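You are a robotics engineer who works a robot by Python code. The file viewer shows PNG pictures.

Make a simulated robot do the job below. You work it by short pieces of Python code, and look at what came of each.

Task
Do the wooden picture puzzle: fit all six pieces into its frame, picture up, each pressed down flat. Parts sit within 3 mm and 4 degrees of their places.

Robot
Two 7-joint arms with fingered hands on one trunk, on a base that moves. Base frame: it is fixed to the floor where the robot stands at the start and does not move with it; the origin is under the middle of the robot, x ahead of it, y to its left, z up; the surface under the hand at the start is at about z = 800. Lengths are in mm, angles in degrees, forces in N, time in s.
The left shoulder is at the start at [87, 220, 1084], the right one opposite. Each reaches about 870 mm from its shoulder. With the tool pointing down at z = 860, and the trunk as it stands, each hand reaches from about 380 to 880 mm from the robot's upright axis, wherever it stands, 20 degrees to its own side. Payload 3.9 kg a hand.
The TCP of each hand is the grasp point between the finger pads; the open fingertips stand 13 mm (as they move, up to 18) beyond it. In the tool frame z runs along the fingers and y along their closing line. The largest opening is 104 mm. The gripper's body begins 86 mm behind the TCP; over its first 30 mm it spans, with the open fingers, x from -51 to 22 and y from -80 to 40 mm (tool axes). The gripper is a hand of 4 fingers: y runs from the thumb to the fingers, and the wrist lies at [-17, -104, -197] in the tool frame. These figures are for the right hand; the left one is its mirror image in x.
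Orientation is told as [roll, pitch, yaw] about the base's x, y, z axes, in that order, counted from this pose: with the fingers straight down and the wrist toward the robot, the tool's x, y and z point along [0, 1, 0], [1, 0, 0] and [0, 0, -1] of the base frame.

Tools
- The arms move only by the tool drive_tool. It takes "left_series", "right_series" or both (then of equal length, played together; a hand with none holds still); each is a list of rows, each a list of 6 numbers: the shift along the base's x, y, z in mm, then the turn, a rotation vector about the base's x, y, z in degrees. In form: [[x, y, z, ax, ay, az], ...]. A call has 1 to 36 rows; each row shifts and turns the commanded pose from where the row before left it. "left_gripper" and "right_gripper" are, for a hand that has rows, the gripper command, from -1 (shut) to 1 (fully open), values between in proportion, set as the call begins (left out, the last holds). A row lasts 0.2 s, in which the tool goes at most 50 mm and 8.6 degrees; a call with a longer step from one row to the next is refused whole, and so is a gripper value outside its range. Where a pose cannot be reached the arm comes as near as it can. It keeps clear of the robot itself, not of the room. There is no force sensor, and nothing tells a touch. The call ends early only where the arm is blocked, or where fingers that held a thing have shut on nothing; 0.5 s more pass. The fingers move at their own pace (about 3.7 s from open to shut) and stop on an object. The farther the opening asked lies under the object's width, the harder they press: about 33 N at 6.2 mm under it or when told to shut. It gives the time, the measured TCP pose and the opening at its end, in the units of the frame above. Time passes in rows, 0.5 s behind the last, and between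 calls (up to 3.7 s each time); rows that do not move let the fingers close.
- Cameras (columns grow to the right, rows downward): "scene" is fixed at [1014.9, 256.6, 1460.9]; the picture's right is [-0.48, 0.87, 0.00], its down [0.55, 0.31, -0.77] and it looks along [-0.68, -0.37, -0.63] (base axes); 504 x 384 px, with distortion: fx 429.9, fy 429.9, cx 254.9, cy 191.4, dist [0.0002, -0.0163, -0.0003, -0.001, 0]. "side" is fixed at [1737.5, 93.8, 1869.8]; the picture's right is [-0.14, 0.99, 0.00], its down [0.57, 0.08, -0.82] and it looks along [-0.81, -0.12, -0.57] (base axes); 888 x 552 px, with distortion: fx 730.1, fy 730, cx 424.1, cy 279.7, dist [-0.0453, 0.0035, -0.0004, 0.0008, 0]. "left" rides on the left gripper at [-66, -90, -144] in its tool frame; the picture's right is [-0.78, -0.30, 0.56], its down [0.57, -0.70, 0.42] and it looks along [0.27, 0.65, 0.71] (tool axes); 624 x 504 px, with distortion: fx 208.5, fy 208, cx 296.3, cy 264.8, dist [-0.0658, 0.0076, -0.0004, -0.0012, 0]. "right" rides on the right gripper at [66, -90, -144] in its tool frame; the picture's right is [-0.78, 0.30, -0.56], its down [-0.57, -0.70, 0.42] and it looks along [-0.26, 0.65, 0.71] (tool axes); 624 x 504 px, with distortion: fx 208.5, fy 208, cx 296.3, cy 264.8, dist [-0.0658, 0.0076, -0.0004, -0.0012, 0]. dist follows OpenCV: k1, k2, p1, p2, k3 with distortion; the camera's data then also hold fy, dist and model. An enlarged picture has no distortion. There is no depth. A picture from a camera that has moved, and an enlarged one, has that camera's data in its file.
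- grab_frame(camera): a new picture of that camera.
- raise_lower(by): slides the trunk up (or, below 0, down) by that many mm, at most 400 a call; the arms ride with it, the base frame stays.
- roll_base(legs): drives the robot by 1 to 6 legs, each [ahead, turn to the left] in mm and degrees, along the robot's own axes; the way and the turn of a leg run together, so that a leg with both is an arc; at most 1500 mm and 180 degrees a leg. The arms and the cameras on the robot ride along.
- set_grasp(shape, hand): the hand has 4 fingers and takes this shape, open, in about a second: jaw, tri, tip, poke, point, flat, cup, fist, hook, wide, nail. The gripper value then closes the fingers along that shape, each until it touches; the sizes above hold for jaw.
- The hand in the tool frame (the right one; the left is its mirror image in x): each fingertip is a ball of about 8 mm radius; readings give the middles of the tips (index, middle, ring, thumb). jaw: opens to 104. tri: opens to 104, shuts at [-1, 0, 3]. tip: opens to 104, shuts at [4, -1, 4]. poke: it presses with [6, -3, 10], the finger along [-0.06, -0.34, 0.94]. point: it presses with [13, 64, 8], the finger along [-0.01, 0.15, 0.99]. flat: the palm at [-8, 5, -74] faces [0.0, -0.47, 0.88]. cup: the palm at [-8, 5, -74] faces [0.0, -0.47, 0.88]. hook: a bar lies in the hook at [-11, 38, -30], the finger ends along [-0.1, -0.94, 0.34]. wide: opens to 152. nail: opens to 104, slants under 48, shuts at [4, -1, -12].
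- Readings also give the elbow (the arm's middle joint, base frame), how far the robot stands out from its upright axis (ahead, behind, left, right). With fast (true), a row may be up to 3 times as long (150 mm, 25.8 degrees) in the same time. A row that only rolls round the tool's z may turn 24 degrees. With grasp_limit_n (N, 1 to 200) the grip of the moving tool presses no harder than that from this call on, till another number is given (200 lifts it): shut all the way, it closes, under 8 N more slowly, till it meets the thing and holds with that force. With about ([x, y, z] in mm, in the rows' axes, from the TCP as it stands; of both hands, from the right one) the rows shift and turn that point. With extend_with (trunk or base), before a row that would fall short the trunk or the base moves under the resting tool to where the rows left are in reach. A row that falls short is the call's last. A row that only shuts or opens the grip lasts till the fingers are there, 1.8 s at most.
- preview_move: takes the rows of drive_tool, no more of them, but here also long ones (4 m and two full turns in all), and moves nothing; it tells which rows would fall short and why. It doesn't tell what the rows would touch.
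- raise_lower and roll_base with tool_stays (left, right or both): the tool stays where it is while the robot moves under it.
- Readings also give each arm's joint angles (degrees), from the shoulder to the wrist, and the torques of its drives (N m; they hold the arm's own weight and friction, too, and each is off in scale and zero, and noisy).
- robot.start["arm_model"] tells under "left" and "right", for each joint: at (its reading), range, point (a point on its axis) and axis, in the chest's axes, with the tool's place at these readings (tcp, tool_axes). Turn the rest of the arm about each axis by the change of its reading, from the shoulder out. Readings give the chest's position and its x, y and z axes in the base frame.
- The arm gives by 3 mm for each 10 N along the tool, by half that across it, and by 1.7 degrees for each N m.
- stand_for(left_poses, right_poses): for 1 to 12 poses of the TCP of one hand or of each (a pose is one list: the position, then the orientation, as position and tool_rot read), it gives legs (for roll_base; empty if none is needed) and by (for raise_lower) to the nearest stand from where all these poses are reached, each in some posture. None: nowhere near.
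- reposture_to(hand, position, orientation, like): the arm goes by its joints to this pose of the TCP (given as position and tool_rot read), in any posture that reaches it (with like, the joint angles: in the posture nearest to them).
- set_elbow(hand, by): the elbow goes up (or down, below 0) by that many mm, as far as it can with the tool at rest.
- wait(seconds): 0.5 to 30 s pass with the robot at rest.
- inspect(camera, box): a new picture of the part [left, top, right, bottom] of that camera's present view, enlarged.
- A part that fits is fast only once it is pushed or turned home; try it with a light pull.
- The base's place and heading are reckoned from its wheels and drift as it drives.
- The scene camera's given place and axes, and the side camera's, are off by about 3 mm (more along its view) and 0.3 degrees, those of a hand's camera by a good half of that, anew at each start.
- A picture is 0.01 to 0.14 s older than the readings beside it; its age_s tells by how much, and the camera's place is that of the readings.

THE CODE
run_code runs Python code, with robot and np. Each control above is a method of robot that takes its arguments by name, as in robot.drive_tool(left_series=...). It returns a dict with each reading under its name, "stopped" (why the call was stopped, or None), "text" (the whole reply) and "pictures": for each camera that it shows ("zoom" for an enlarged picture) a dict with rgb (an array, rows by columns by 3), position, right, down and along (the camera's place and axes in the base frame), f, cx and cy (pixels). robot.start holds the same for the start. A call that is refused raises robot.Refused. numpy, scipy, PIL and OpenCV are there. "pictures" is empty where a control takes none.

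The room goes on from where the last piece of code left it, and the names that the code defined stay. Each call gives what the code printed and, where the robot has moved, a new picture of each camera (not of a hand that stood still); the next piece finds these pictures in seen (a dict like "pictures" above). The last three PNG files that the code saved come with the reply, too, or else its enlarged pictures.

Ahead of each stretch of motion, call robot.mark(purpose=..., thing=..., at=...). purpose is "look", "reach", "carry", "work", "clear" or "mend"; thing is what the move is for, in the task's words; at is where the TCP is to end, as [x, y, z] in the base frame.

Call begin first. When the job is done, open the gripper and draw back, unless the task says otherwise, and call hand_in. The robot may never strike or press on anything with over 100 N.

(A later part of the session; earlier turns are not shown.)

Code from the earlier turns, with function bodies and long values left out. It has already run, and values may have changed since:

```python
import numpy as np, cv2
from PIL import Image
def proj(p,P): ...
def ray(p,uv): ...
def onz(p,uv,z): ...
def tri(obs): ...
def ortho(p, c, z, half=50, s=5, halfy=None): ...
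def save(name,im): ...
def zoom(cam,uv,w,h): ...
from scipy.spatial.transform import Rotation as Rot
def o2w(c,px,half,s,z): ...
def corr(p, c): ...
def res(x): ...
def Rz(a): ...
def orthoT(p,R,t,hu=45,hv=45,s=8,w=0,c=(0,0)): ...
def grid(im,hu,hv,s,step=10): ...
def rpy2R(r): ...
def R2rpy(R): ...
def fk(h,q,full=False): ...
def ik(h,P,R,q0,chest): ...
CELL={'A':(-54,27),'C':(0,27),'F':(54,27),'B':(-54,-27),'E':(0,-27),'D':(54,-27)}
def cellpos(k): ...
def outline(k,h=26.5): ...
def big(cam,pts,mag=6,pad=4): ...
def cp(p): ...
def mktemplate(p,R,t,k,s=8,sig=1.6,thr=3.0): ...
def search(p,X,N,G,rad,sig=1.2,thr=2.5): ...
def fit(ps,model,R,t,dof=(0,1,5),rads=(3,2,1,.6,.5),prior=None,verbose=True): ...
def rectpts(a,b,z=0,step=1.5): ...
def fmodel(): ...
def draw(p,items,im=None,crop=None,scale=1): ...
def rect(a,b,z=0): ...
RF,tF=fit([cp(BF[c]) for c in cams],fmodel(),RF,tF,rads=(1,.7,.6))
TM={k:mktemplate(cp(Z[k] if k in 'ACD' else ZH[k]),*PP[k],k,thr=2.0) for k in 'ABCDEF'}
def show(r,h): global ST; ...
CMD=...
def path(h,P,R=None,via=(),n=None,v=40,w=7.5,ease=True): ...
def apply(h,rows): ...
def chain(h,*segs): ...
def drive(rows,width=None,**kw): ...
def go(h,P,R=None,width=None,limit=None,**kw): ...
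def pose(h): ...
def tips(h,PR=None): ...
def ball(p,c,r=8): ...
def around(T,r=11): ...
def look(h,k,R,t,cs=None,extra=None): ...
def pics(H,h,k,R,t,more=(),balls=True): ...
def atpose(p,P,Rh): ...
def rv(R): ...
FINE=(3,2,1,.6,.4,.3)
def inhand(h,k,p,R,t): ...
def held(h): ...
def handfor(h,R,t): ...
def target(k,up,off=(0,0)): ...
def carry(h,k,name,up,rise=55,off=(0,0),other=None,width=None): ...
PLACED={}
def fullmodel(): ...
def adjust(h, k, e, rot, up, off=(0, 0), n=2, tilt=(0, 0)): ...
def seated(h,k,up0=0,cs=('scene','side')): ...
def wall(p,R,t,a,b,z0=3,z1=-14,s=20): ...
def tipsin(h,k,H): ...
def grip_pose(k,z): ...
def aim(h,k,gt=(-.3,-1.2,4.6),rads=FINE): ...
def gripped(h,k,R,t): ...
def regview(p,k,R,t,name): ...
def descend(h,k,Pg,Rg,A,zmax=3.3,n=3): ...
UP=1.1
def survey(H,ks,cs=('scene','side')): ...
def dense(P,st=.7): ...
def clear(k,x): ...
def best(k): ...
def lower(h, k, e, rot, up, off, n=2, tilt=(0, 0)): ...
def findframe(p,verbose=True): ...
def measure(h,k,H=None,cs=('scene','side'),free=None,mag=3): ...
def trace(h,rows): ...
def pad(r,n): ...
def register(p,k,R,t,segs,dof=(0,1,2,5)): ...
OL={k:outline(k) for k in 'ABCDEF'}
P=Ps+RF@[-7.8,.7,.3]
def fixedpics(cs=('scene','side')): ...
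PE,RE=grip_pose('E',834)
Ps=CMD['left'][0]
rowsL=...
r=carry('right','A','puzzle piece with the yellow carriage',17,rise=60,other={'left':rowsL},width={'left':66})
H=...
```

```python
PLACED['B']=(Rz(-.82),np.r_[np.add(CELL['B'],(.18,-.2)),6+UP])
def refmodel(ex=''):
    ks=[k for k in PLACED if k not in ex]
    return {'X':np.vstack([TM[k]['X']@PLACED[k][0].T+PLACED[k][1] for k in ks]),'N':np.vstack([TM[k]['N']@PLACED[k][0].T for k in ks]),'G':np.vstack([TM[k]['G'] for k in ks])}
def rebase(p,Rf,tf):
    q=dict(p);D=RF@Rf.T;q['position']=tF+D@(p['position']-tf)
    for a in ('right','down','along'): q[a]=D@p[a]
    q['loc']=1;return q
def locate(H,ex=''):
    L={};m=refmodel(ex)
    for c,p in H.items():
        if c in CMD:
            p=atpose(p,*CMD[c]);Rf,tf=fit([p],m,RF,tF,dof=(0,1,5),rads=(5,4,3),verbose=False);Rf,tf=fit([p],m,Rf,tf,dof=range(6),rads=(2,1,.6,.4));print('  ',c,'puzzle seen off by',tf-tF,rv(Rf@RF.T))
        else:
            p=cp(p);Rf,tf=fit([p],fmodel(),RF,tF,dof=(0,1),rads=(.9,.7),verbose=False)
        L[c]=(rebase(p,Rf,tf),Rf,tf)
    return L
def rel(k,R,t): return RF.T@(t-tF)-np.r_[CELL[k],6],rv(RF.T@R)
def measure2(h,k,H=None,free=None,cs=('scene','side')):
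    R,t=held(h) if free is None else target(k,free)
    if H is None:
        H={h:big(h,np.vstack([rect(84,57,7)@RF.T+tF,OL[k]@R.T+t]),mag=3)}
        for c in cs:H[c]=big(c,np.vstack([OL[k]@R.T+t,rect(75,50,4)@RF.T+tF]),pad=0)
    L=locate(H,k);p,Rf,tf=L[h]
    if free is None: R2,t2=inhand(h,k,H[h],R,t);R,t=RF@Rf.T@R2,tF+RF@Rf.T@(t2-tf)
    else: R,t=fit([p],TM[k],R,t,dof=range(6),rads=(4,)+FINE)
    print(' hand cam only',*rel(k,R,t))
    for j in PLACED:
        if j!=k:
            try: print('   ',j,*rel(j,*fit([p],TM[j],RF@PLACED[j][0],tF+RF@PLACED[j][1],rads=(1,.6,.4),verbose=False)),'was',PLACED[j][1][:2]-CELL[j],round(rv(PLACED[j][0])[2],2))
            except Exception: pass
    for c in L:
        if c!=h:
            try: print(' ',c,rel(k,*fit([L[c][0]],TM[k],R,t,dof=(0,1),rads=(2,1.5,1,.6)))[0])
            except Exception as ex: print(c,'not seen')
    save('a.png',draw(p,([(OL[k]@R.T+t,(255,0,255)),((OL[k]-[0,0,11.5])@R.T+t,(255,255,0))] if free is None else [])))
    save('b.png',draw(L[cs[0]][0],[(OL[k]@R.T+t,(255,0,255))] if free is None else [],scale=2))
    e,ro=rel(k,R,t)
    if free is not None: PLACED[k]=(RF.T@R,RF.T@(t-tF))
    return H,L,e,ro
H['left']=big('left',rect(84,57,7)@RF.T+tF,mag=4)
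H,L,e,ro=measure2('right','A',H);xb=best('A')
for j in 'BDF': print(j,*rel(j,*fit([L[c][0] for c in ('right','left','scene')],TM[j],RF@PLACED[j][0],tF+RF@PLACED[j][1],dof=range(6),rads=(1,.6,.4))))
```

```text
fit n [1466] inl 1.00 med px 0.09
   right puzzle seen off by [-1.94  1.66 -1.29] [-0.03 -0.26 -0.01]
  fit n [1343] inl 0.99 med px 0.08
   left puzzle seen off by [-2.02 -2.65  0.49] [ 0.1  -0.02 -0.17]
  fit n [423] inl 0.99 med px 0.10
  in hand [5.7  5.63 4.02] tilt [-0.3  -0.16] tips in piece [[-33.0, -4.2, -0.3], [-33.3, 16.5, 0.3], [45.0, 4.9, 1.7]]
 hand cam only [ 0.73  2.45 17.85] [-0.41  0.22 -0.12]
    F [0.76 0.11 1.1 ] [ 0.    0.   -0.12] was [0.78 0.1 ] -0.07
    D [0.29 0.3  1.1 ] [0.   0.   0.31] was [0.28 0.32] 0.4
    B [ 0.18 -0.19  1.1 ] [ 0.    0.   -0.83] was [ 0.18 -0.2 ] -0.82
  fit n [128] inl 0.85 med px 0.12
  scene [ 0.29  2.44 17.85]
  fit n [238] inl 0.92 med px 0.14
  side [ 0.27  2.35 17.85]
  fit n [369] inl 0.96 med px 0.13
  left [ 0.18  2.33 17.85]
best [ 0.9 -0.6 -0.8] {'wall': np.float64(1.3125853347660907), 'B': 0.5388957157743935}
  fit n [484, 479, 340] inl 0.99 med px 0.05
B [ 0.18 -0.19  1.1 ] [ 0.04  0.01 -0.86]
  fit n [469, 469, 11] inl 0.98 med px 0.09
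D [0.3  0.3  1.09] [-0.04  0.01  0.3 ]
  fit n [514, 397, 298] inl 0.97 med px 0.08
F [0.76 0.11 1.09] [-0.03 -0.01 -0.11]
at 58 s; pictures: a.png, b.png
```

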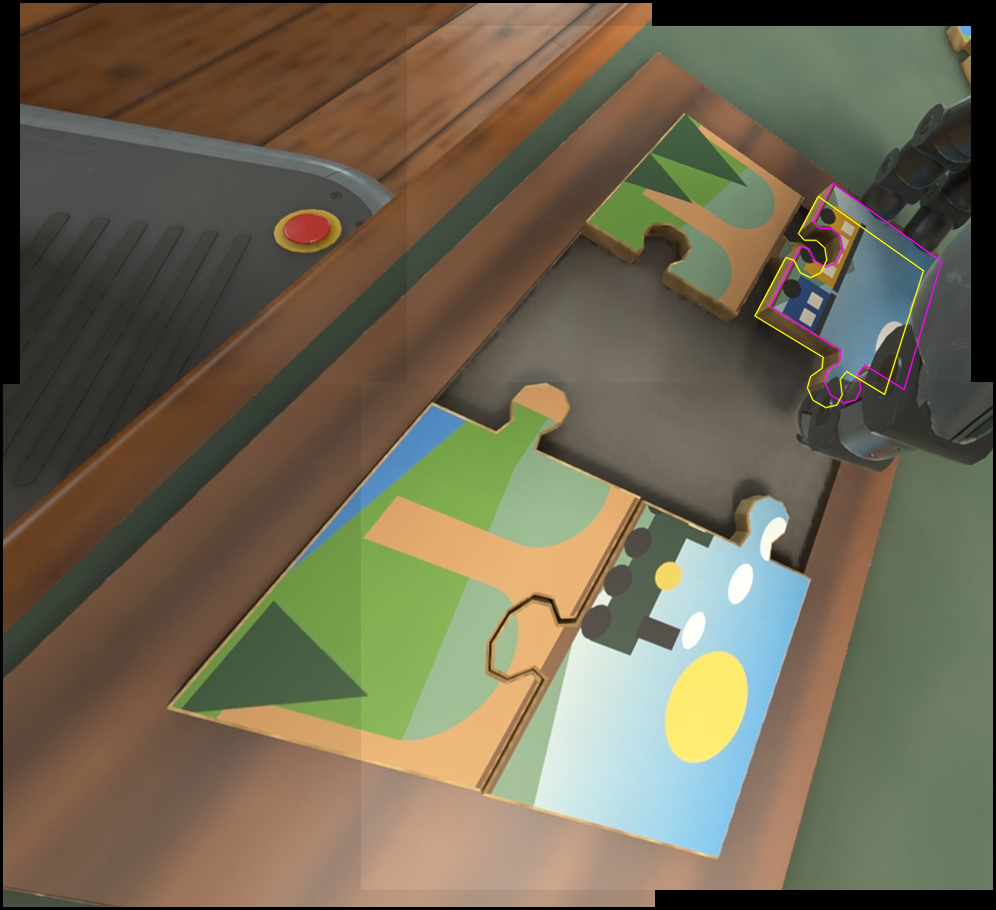

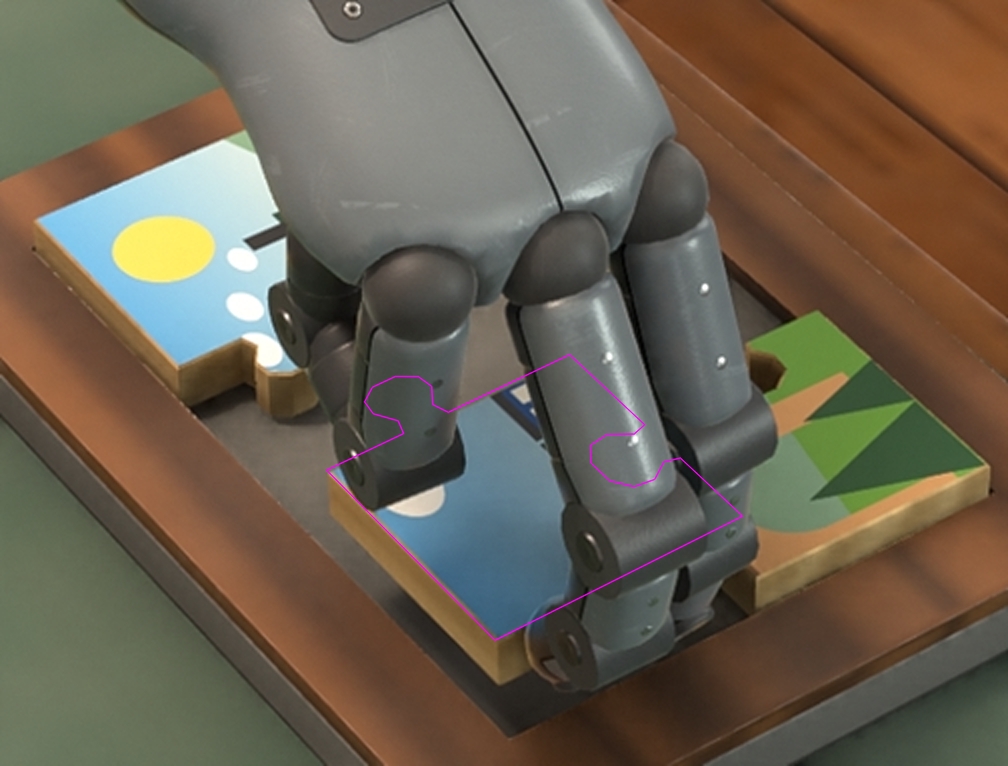

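```python
def joint(L,k,e,ro,cs=None):
    R=RF@Rot.from_rotvec(ro,degrees=True).as_matrix();t=tF+RF@(e+np.r_[CELL[k],6])
    e,ro=rel(k,*fit([L[c][0] for c in (cs or L)],TM[k],R,t,dof=range(6),rads=(1.5,1,.8,.6,.4)));print(' JOINT',e,ro,clear(k,np.r_[e[:2],ro[2]]));return e,ro
e,ro=joint(L,'A',e,ro)
r=adjust('right','A',e,ro-[0,0,-.4],13.6,off=(.7,-.25),n=2)
H,L,e,ro=measure2('right','A');e,ro=joint(L,'A',e,ro)
```

```text
fit n [424, 124, 236, 369] inl 0.94 med px 0.24
 JOINT [ 0.53  2.42 17.77] [-0.05  0.26 -0.02] {'wall': np.float64(-1.3504129287202957), 'B': -1.1482582853158994}
t 58.2 stopped None chest [0.1, -0.8, 1307.2]
  right [440.9, -85.6, 841.1] [-0.5, 0.7, 63.8] w 62.4 tips [[10.1, 38.6, 3.9], [-10.6, 39.0, 3.5], [-29.5, -5.0, -63.1], [0.6, -39.4, 2.9]] 
   q [38.2, 60.3, -81.3, 114.7, 41.1, -28.9, 13.3] tq [11.61, 5.19, 7.65, 4.2, -0.8, 0.64, 0.06] elbow [225.1, -443.9, 1191.3]
   cmd [439.82 -85.19 838.98] [-0.42  0.57 64.06] read-cmd [ 1.08 -0.41  2.12]
  fit n [1457] inl 0.99 med px 0.09
   right puzzle seen off by [-2.31  0.48 -2.09] [ 0.09 -0.05  0.2 ]
  fit n [423] inl 0.99 med px 0.10
  in hand [5.7  5.64 4.05] tilt [-0.07 -0.14] tips in piece [[-33.0, -4.2, -0.3], [-33.3, 16.5, 0.3], [45.1, 4.8, 1.7]]
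 hand cam only [-0.23 -0.29 14.56] [-0.14 -0.04 -0.69]
    F [0.76 0.11 1.1 ] [ 0.    0.   -0.11] was [0.78 0.1 ] -0.07
    D [0.29 0.3  1.1 ] [0.   0.   0.32] was [0.28 0.32] 0.4
    B [ 0.19 -0.18  1.1 ] [ 0.    0.   -0.85] was [ 0.18 -0.2 ] -0.82
  fit n [129] inl 0.82 med px 0.12
  scene [-0.49 -0.15 14.56]
  fit n [244] inl 0.91 med px 0.15
  side [-0.49 -0.23 14.56]
  fit n [423, 128, 240] inl 0.93 med px 0.13
 JOINT [-0.35 -0.26 14.49] [ 0.05  0.05 -0.64] {'wall': np.float64(0.4080866391732627), 'B': -0.644688033093778}
at 58 s; pictures: scene, right, side, a.png, b.png
```

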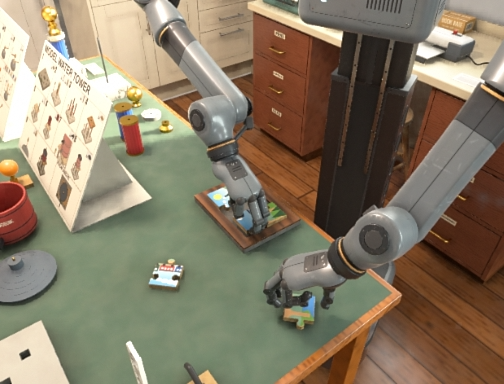

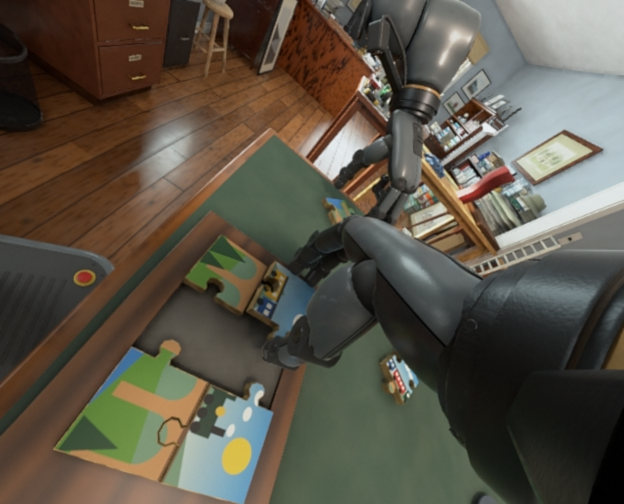

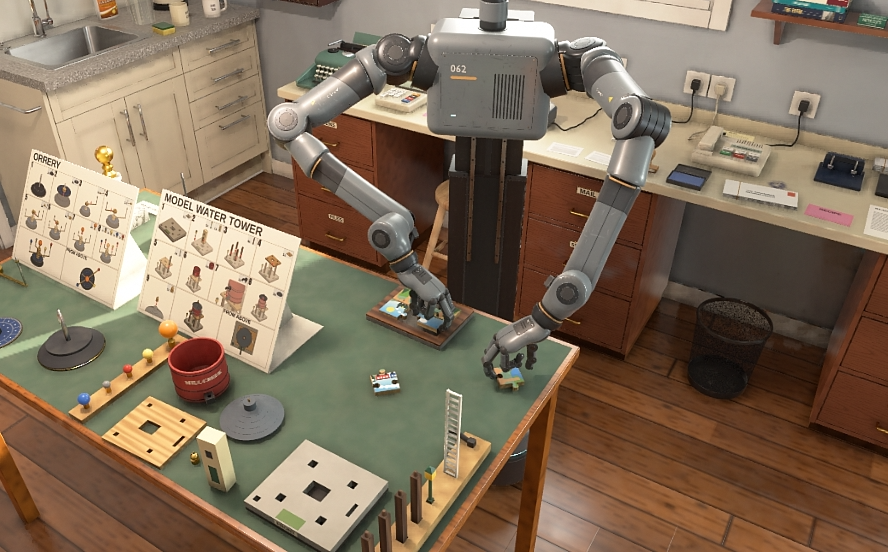

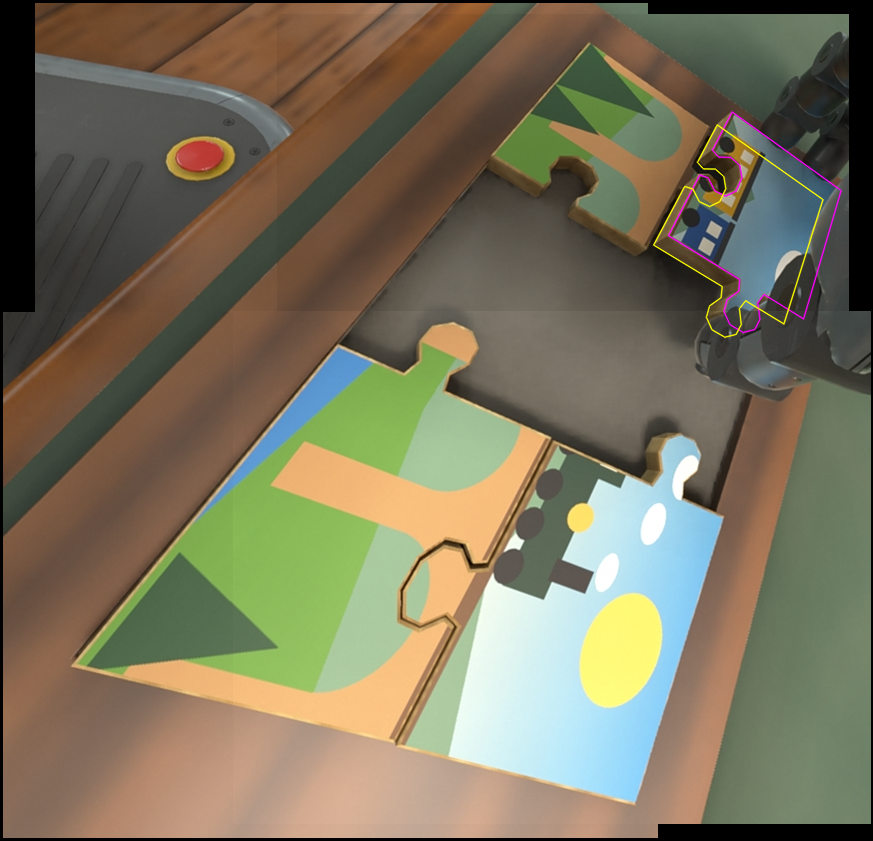

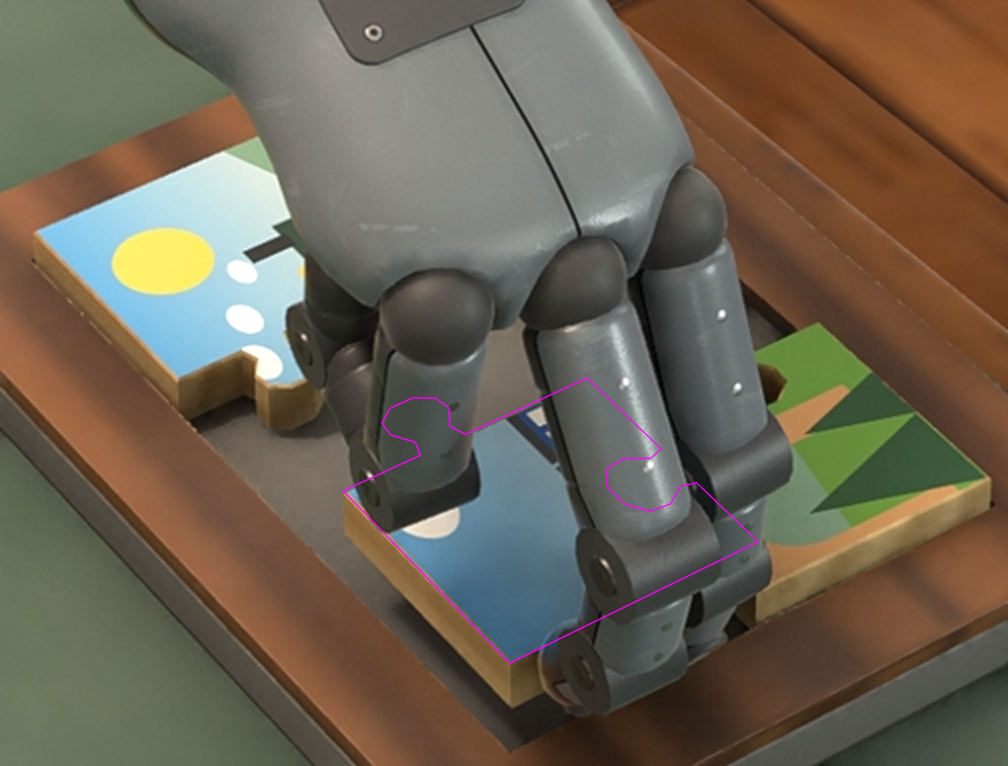

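```python
r=lower('right','A',e,[0,0,ro[2]+.4],9.5,(.6,-.2),n=2)
H,L,e,ro=measure2('right','A');e,ro=joint(L,'A',e,ro)
```

```text
t 59.3 stopped None chest [0.2, -0.7, 1307.2]
  right [439.5, -87.0, 834.4] [-0.4, 0.7, 64.3] w 62.4 tips [[10.1, 38.6, 3.9], [-10.6, 39.0, 3.5], [-29.5, -5.0, -63.1], [0.6, -39.4, 2.9]] 
   q [38.3, 59.9, -81.8, 113.8, 41.5, -28.1, 12.3] tq [12.25, 4.63, 7.42, 3.85, -0.68, 0.62, 0.03] elbow [229.5, -440.8, 1191.3]
   cmd [439.5  -86.06 833.98] [-0.42  0.57 64.31] read-cmd [-0.   -0.94  0.42]
  fit n [1472] inl 0.96 med px 0.15
   right puzzle seen off by [-2.83  0.79 -1.45] [ 0.21 -0.1  -0.05]
  fit n [423] inl 0.99 med px 0.10
  in hand [5.69 5.64 4.05] tilt [-0.13 -0.12] tips in piece [[-33.0, -4.2, -0.3], [-33.3, 16.5, 0.3], [45.1, 4.8, 1.7]]
 hand cam only [0.62 0.14 8.81] [-0.12 -0.1  -0.19]
    F [0.76 0.11 1.1 ] [ 0.    0.   -0.09] was [0.78 0.1 ] -0.07
    D [0.29 0.3  1.1 ] [0.   0.   0.31] was [0.28 0.32] 0.4
    B [ 0.13 -0.09  1.1 ] [ 0.    0.   -0.34] was [ 0.18 -0.2 ] -0.82
  fit n [138] inl 0.81 med px 0.12
  scene [0.53 0.16 8.81]
  fit n [235] inl 0.93 med px 0.15
  side [ 0.51 -0.09  8.81]
  fit n [423, 139, 235] inl 0.92 med px 0.15
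 JOINT [0.58 0.1  8.91] [ 0.11  0.08 -0.08] {'wall': np.float64(0.9434258991114888), 'B': 0.12623706480521038}
at 59 s; pictures: scene, right, side, a.png, b.png
```

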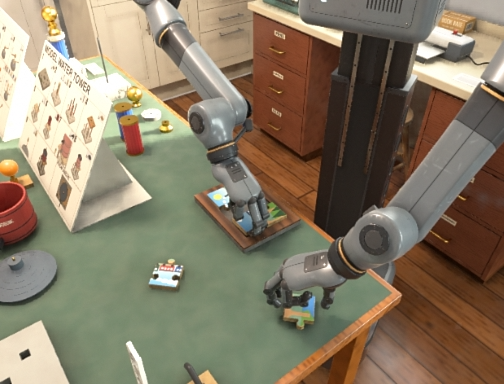

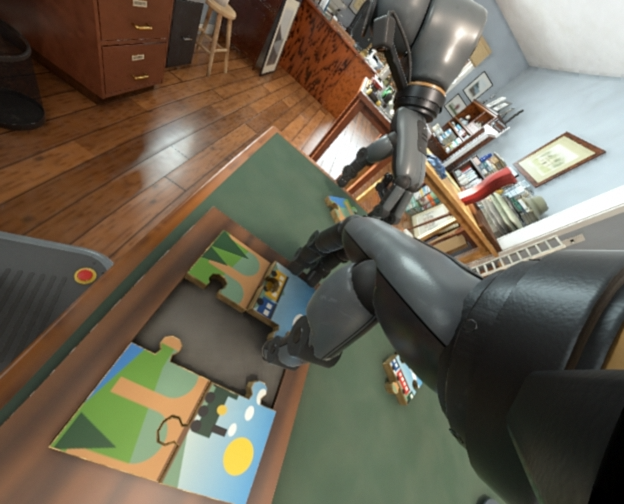

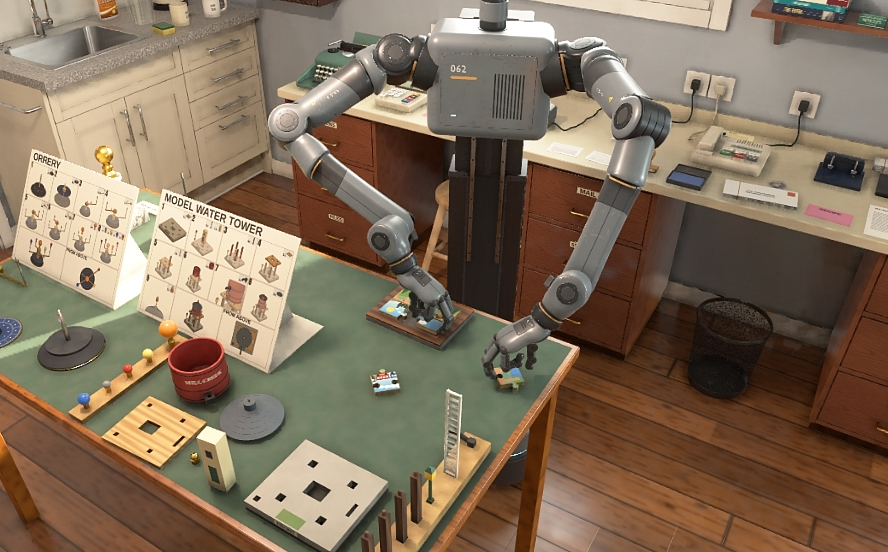

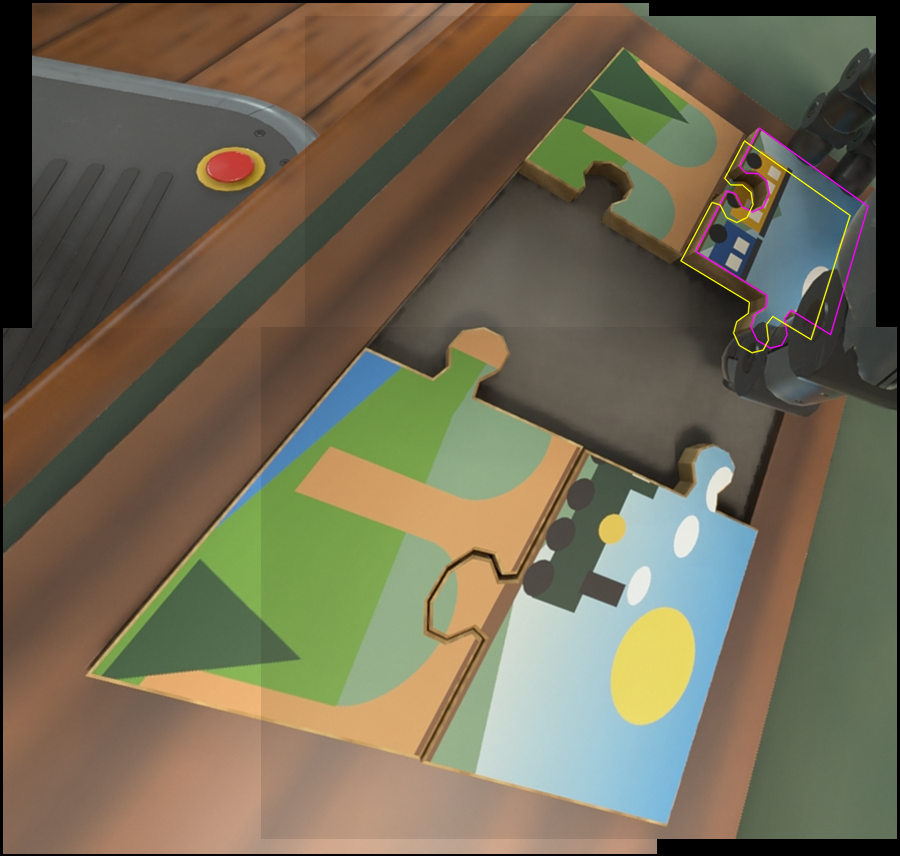

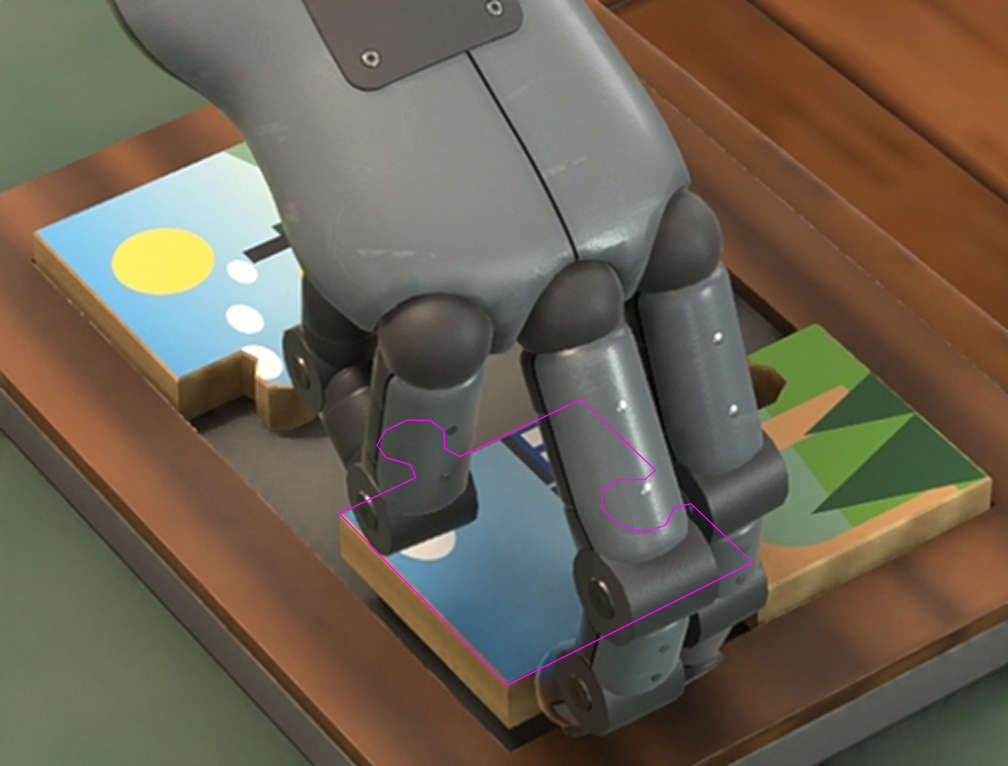

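```python
PLACED['B']=(Rz(-.34),np.r_[np.add(CELL['B'],(.1,-.09)),6+UP])
r=adjust('right','A',e,[0,0,0],4.8,off=(.3,0),n=2)
H,L,e,ro=measure2('right','A');e,ro=joint(L,'A',e,ro)
if abs(e[0]-.2)<.8 and abs(e[1])<.75 and e[2]<6.2:
    robot.mark(purpose='clear',thing='puzzle piece with the yellow carriage',at=(CMD['right'][0]+[0,0,20]).round(1).tolist())
    r=drive({'right':np.zeros((1,6))},{'right':74})
    H,L,e,ro=measure2('right','A',free=1.1);e,ro=joint(L,'A',e,ro)
```

```text
t 60.2 stopped None chest [0.1, -0.8, 1307.2]
  right [440.4, -84.6, 831.6] [-0.4, 0.7, 64.3] w 61.9 tips [[10.0, 37.7, 4.5], [-10.6, 39.0, 3.5], [-29.5, -5.0, -63.1], [0.6, -39.4, 2.9]] 
   q [38.1, 59.2, -81.9, 113.0, 41.3, -28.0, 12.2] tq [11.56, 4.72, 7.13, 3.78, -0.8, 0.76, -0.01] elbow [231.4, -441.7, 1188.0]
   cmd [439.53 -85.76 829.87] [-0.42  0.57 64.31] read-cmd [0.87 1.16 1.73]
  fit n [1473] inl 0.94 med px 0.17
   right puzzle seen off by [-3.53 -0.57 -1.7 ] [ 0.32 -0.2  -0.02]
  fit n [423] inl 0.99 med px 0.11
  in hand [5.71 5.44 3.95] tilt [-0.19 -0.19] tips in piece [[-32.3, -4.1, -1.0], [-33.5, 16.5, 0.2], [44.9, 4.8, 1.7]]
 hand cam only [-0.98  0.11  4.88] [-0.24 -0.18 -0.22]
    F [0.79 0.11 1.1 ] [ 0.    0.   -0.12] was [0.78 0.1 ] -0.07
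    D [0.29 0.31 1.1 ] [0.   0.   0.28] was [0.28 0.32] 0.4
    B [-0.04 -0.11  1.1 ] [0.   0.   0.37] was [ 0.1  -0.09] -0.34
  fit n [128] inl 0.85 med px 0.13
  scene [-0.77 -0.28  4.88]
  fit n [234] inl 0.92 med px 0.19
  side [-0.88 -0.84  4.88]
  fit n [425, 130, 224] inl 0.85 med px 0.21
 JOINT [-0.82 -0.1   5.4 ] [-0.17  0.1  -0.  ] {'wall': np.float64(0.22643882740761967), 'B': -0.5729287858903346}
at 60 s; pictures: scene, right, side, a.png, b.png
```

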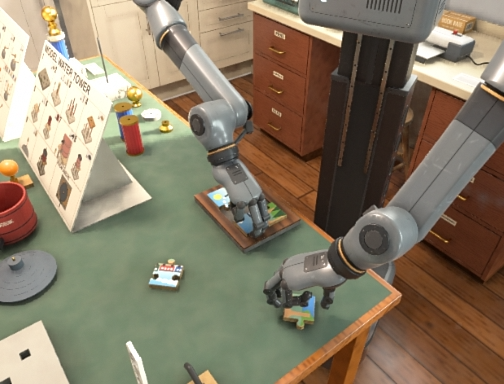

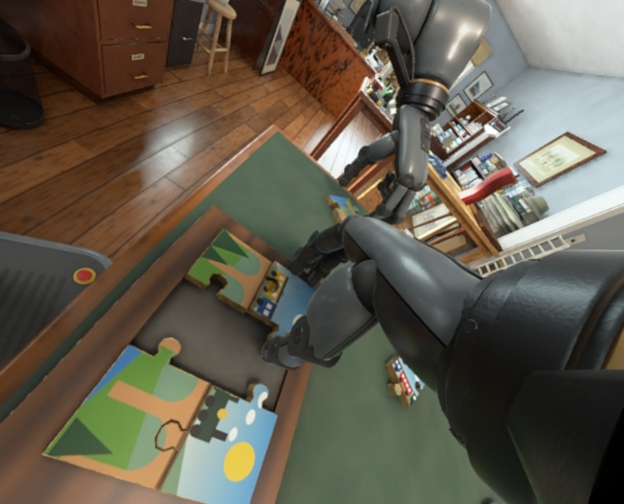

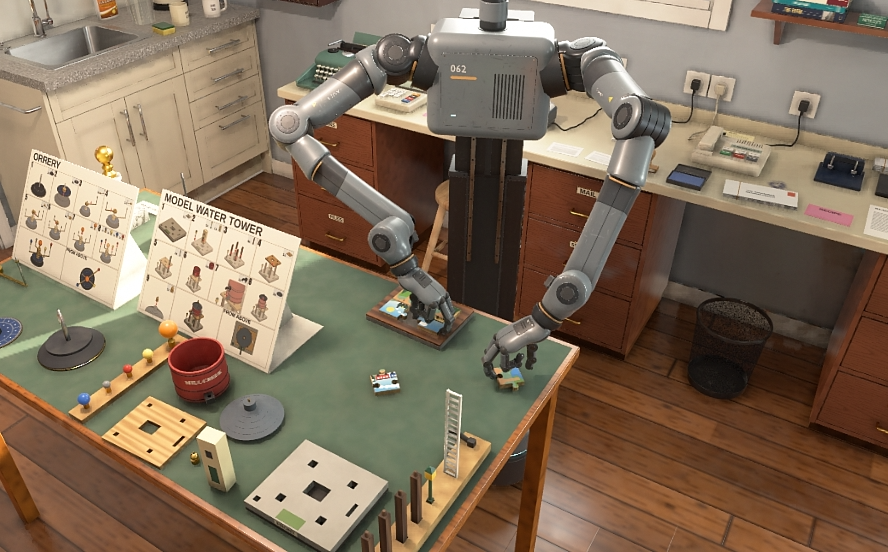

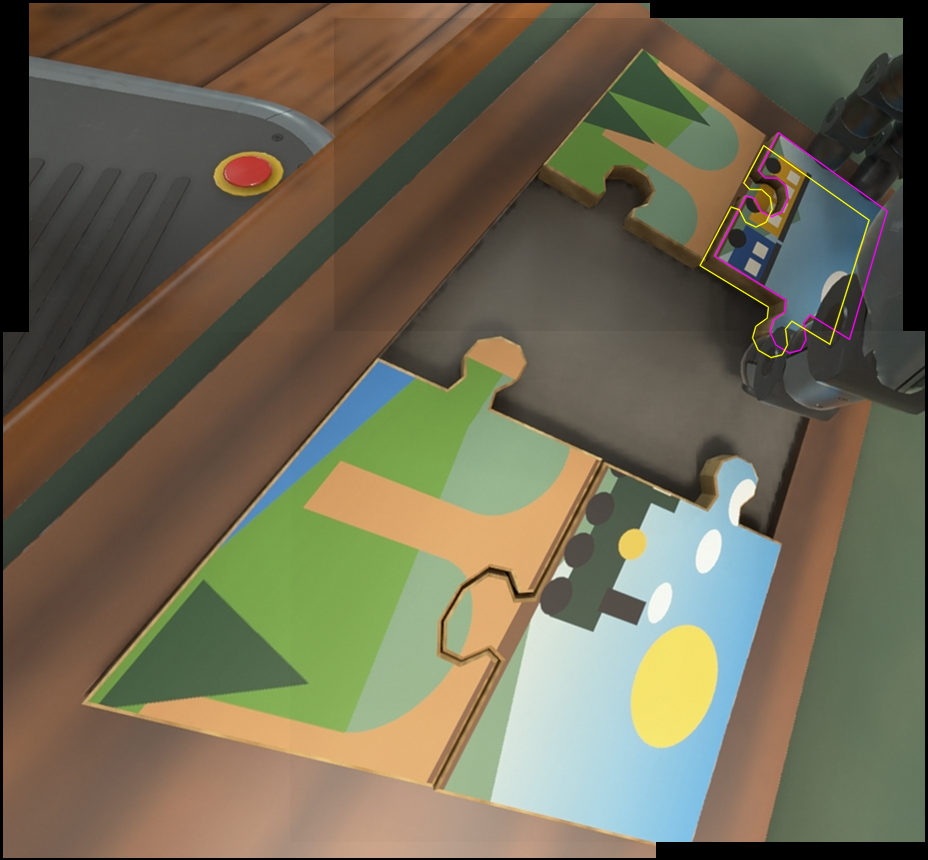

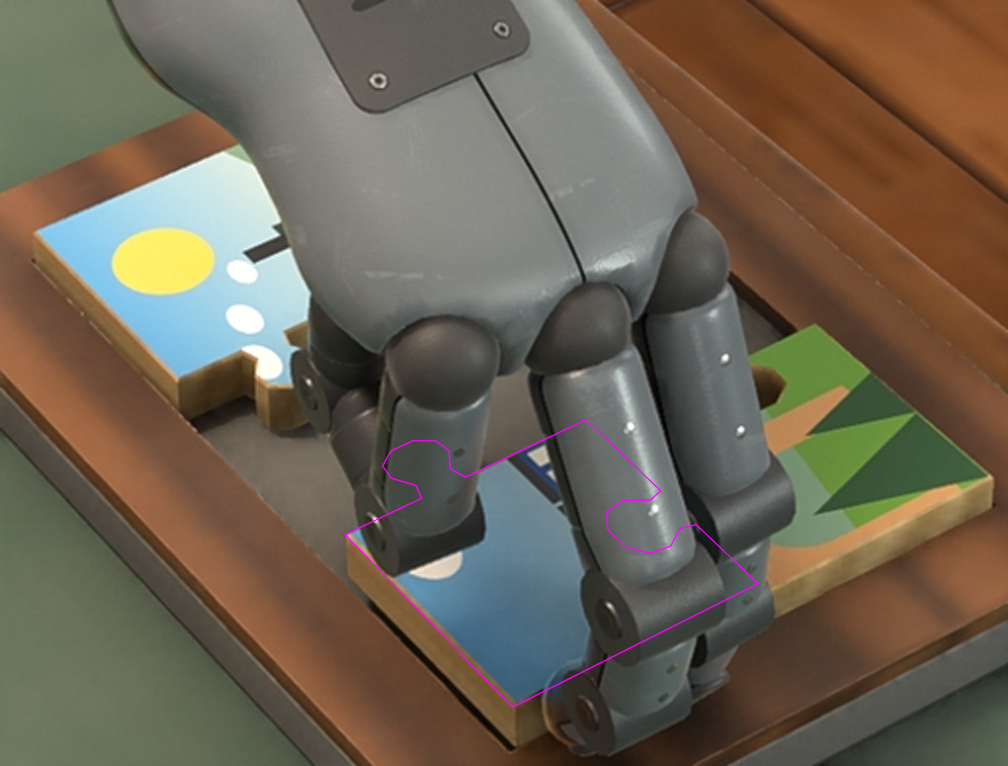

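```python
PLACED['B']=(Rz(.4),np.r_[np.add(CELL['B'],(-.15,-.1)),6+UP])
r=go('right',CMD['right'][0]+RF@[.8,0,-.4],n=1)
H,L,e,ro=measure2('right','A');e,ro=joint(L,'A',e,ro)
if abs(e[0]-.1)<.8 and abs(e[1])<.75 and e[2]<6.2:
    robot.mark(purpose='clear',thing='puzzle piece with the yellow carriage',at=(CMD['right'][0]+[0,0,20]).round(1).tolist())
    r=drive({'right':np.zeros((1,6))},{'right':74})
    H,L,e,ro=measure2('right','A',free=1.1);e,ro=joint(L,'A',e,ro)
```

```text
t 60.6 stopped None chest [0.3, -0.7, 1307.2]
  right [440.3, -86.9, 831.9] [-0.4, 0.7, 64.3] w 61.9 tips [[10.0, 37.7, 4.5], [-10.6, 39.0, 3.5], [-29.5, -5.0, -63.1], [0.6, -39.4, 2.9]] 
   q [38.0, 59.4, -81.9, 113.0, 41.3, -27.8, 12.1] tq [11.66, 5.23, 7.14, 4.23, -0.65, 0.75, 0.0] elbow [233.2, -438.8, 1188.5]
   cmd [439.19 -86.49 829.47] [-0.42  0.57 64.31] read-cmd [ 1.11 -0.41  2.43]
  fit n [1473] inl 1.00 med px 0.13
   right puzzle seen off by [-3.63  0.12 -1.98] [ 0.19  0.11 -0.07]
  fit n [423] inl 0.99 med px 0.10
  in hand [5.71 5.5  4.05] tilt [-0.19 -0.27] tips in piece [[-32.2, -4.1, -0.9], [-33.4, 16.5, 0.3], [44.9, 4.8, 1.8]]
 hand cam only [0.38 0.42 5.02] [-0.09  0.07 -0.19]
    F [0.76 0.11 1.1 ] [ 0.    0.   -0.09] was [0.78 0.1 ] -0.07
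    D [0.29 0.3  1.1 ] [0.   0.   0.32] was [0.28 0.32] 0.4
    B [-0.11 -0.11  1.1 ] [0.  0.  0.1] was [-0.15 -0.1 ] 0.4
  fit n [128] inl 0.81 med px 0.12
  scene [0.17 0.59 5.02]
  fit n [239] inl 0.93 med px 0.14
  side [0.1  0.5  5.02]
  fit n [425, 127, 233] inl 0.93 med px 0.14
 JOINT [0.27 0.45 4.92] [ 0.01  0.2  -0.13] {'wall': np.float64(0.5661169476666075), 'B': -0.4554123489151352}
t 62.0 stopped None chest [0.2, -0.7, 1307.2]
  right [440.3, -86.7, 832.1] [-0.4, 0.7, 64.3] w 73.2 tips [[10.8, 43.6, 4.0], [-11.1, 45.7, 4.6], [-29.6, -6.8, -55.0], [-0.7, -46.5, 3.0]] 
   q [38.0, 59.4, -81.9, 113.1, 41.4, -27.9, 12.2] tq [11.98, 5.4, 7.27, 4.01, -0.71, 0.68, 0.02] elbow [233.2, -438.8, 1188.5]
   cmd [439.19 -86.49 829.47] [-0.42  0.57 64.31] read-cmd [ 1.11 -0.21  2.63]
  fit n [1472] inl 0.98 med px 0.15
   right puzzle seen off by [-3.5  -0.04 -2.11] [ 0.14  0.15 -0.1 ]
  fit n [433] inl 0.99 med px 0.11
 hand cam only [0.2  0.28 1.39] [ 0.22  0.03 -0.21]
    F [0.76 0.11 1.1 ] [ 0.    0.   -0.08] was [0.78 0.1 ] -0.07
    D [0.3  0.29 1.1 ] [0.   0.   0.33] was [0.28 0.32] 0.4
    B [-0.08 -0.1   1.1 ] [ 0.    0.   -0.09] was [-0.15 -0.1 ] 0.4
  fit n [164] inl 0.78 med px 0.12
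  scene [-0.04  0.48  1.39]
  fit n [217] inl 0.88 med px 0.16
  side [-0.08  0.54  1.39]
  fit n [433, 163, 215] inl 0.92 med px 0.12
 JOINT [0.07 0.35 1.18] [ 0.15  0.08 -0.18] {'wall': np.float64(0.6499050889788549), 'B': -0.21831635220700418}
at 62 s; pictures: scene, right, side, a.png, b.png
```

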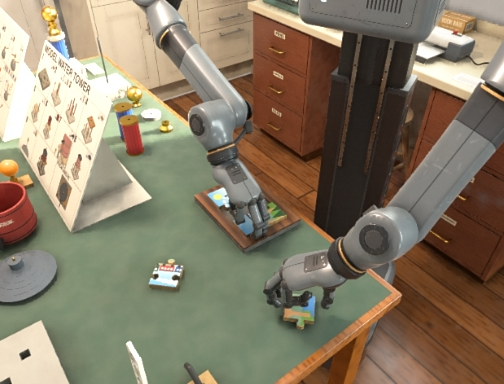

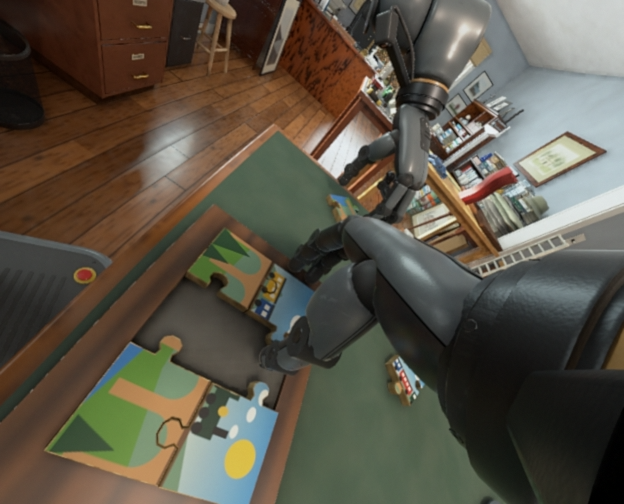

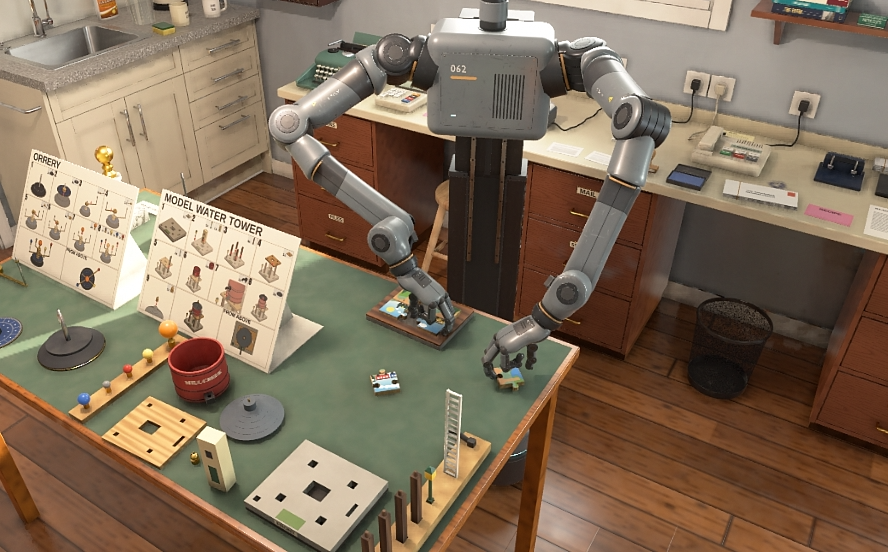

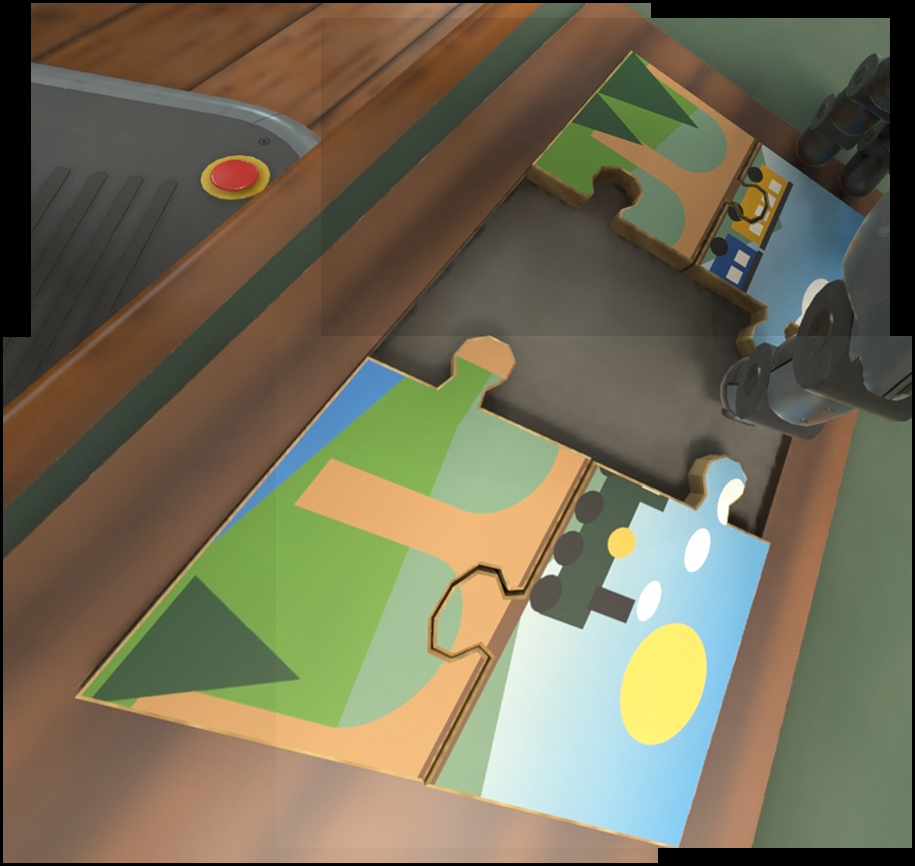

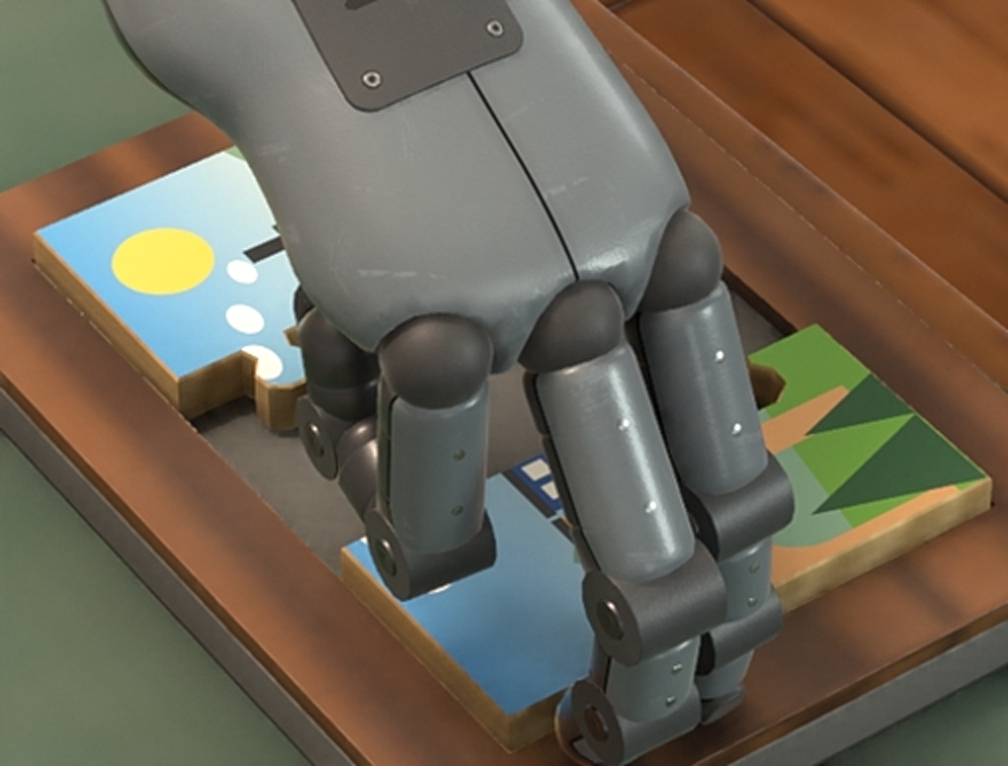

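```python
PLACED['B']=(Rz(-.09),np.r_[np.add(CELL['B'],(-.08,-.1)),6+UP]);PLACED['A']=(Rz(-.18),np.r_[np.add(CELL['A'],(.07,.35)),6+UP])
P,Rh=grip_pose('C',834);Ps=CMD['right'][0]
rows=chain('right',dict(P=Ps+[0,0,7],n=1),dict(P=Ps+[0,0,22],n=1),dict(P=P,R=Rh,via=[Ps+[15,-5,40],P+[0,0,25]],v=36))
tx=robot.preview_move(right_series=rows.tolist())['text'];print(len(rows),tx)
if 'every row' in tx:
    robot.mark(purpose='reach',thing='puzzle piece with the red carriage',at=[P[0],P[1],814])
    r=drive({'right':rows},{'right':79})
    PgE,RgE,AE=aim('left','E',gt=(-.6,-.4,3.6));Image.open('b.png').save('c.png')
    PgC,RgC,AC=aim('right','C',gt=(1.0,-.9,3.2))
```

```text
10 every row is in reach
right fingertips at the last pose, as now bent (base frame): [[664.0, -129.0, 831.0], [673.0, -149.0, 831.0], [632.0, -186.0, 890.0], [584.0, -172.0, 832.0]]
t 64.5 stopped None chest [0.6, -0.8, 1307.5]
  right [627.9, -153.3, 836.7] [0.0, 0.3, 21.4] w 79.4 tips [[11.3, 47.3, 3.4], [-11.7, 46.9, 4.6], [-29.9, -6.5, -54.2], [-0.7, -49.7, 2.6]] 
   q [38.8, 44.9, -66.7, 84.0, 33.0, -37.0, 42.0] tq [16.28, 5.48, 7.8, 3.0, -0.94, 0.45, 0.06] elbow [259.8, -388.2, 1148.8]
   cmd [ 626.53 -155.74  834.  ] [ 0.   0.  21.5] read-cmd [1.37 2.44 2.7 ]
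  fit n [316] inl 1.00 med px 0.10
seen off by [-1.65 -4.05  0.27] [-0.14 -0.07 -0.22]
grip at [572.52  97.11 815.26] [  0.     0.   -69.97]
  fit n [620] inl 0.91 med px 0.18
seen off by [-1.9  -1.05 -2.3 ] [-0.13 -0.34  0.03]
grip at [ 625.84 -157.39  812.26] [ 0.    0.   21.53]
at 64 s; pictures: scene, right, side, c.png, a.png, b.png
```

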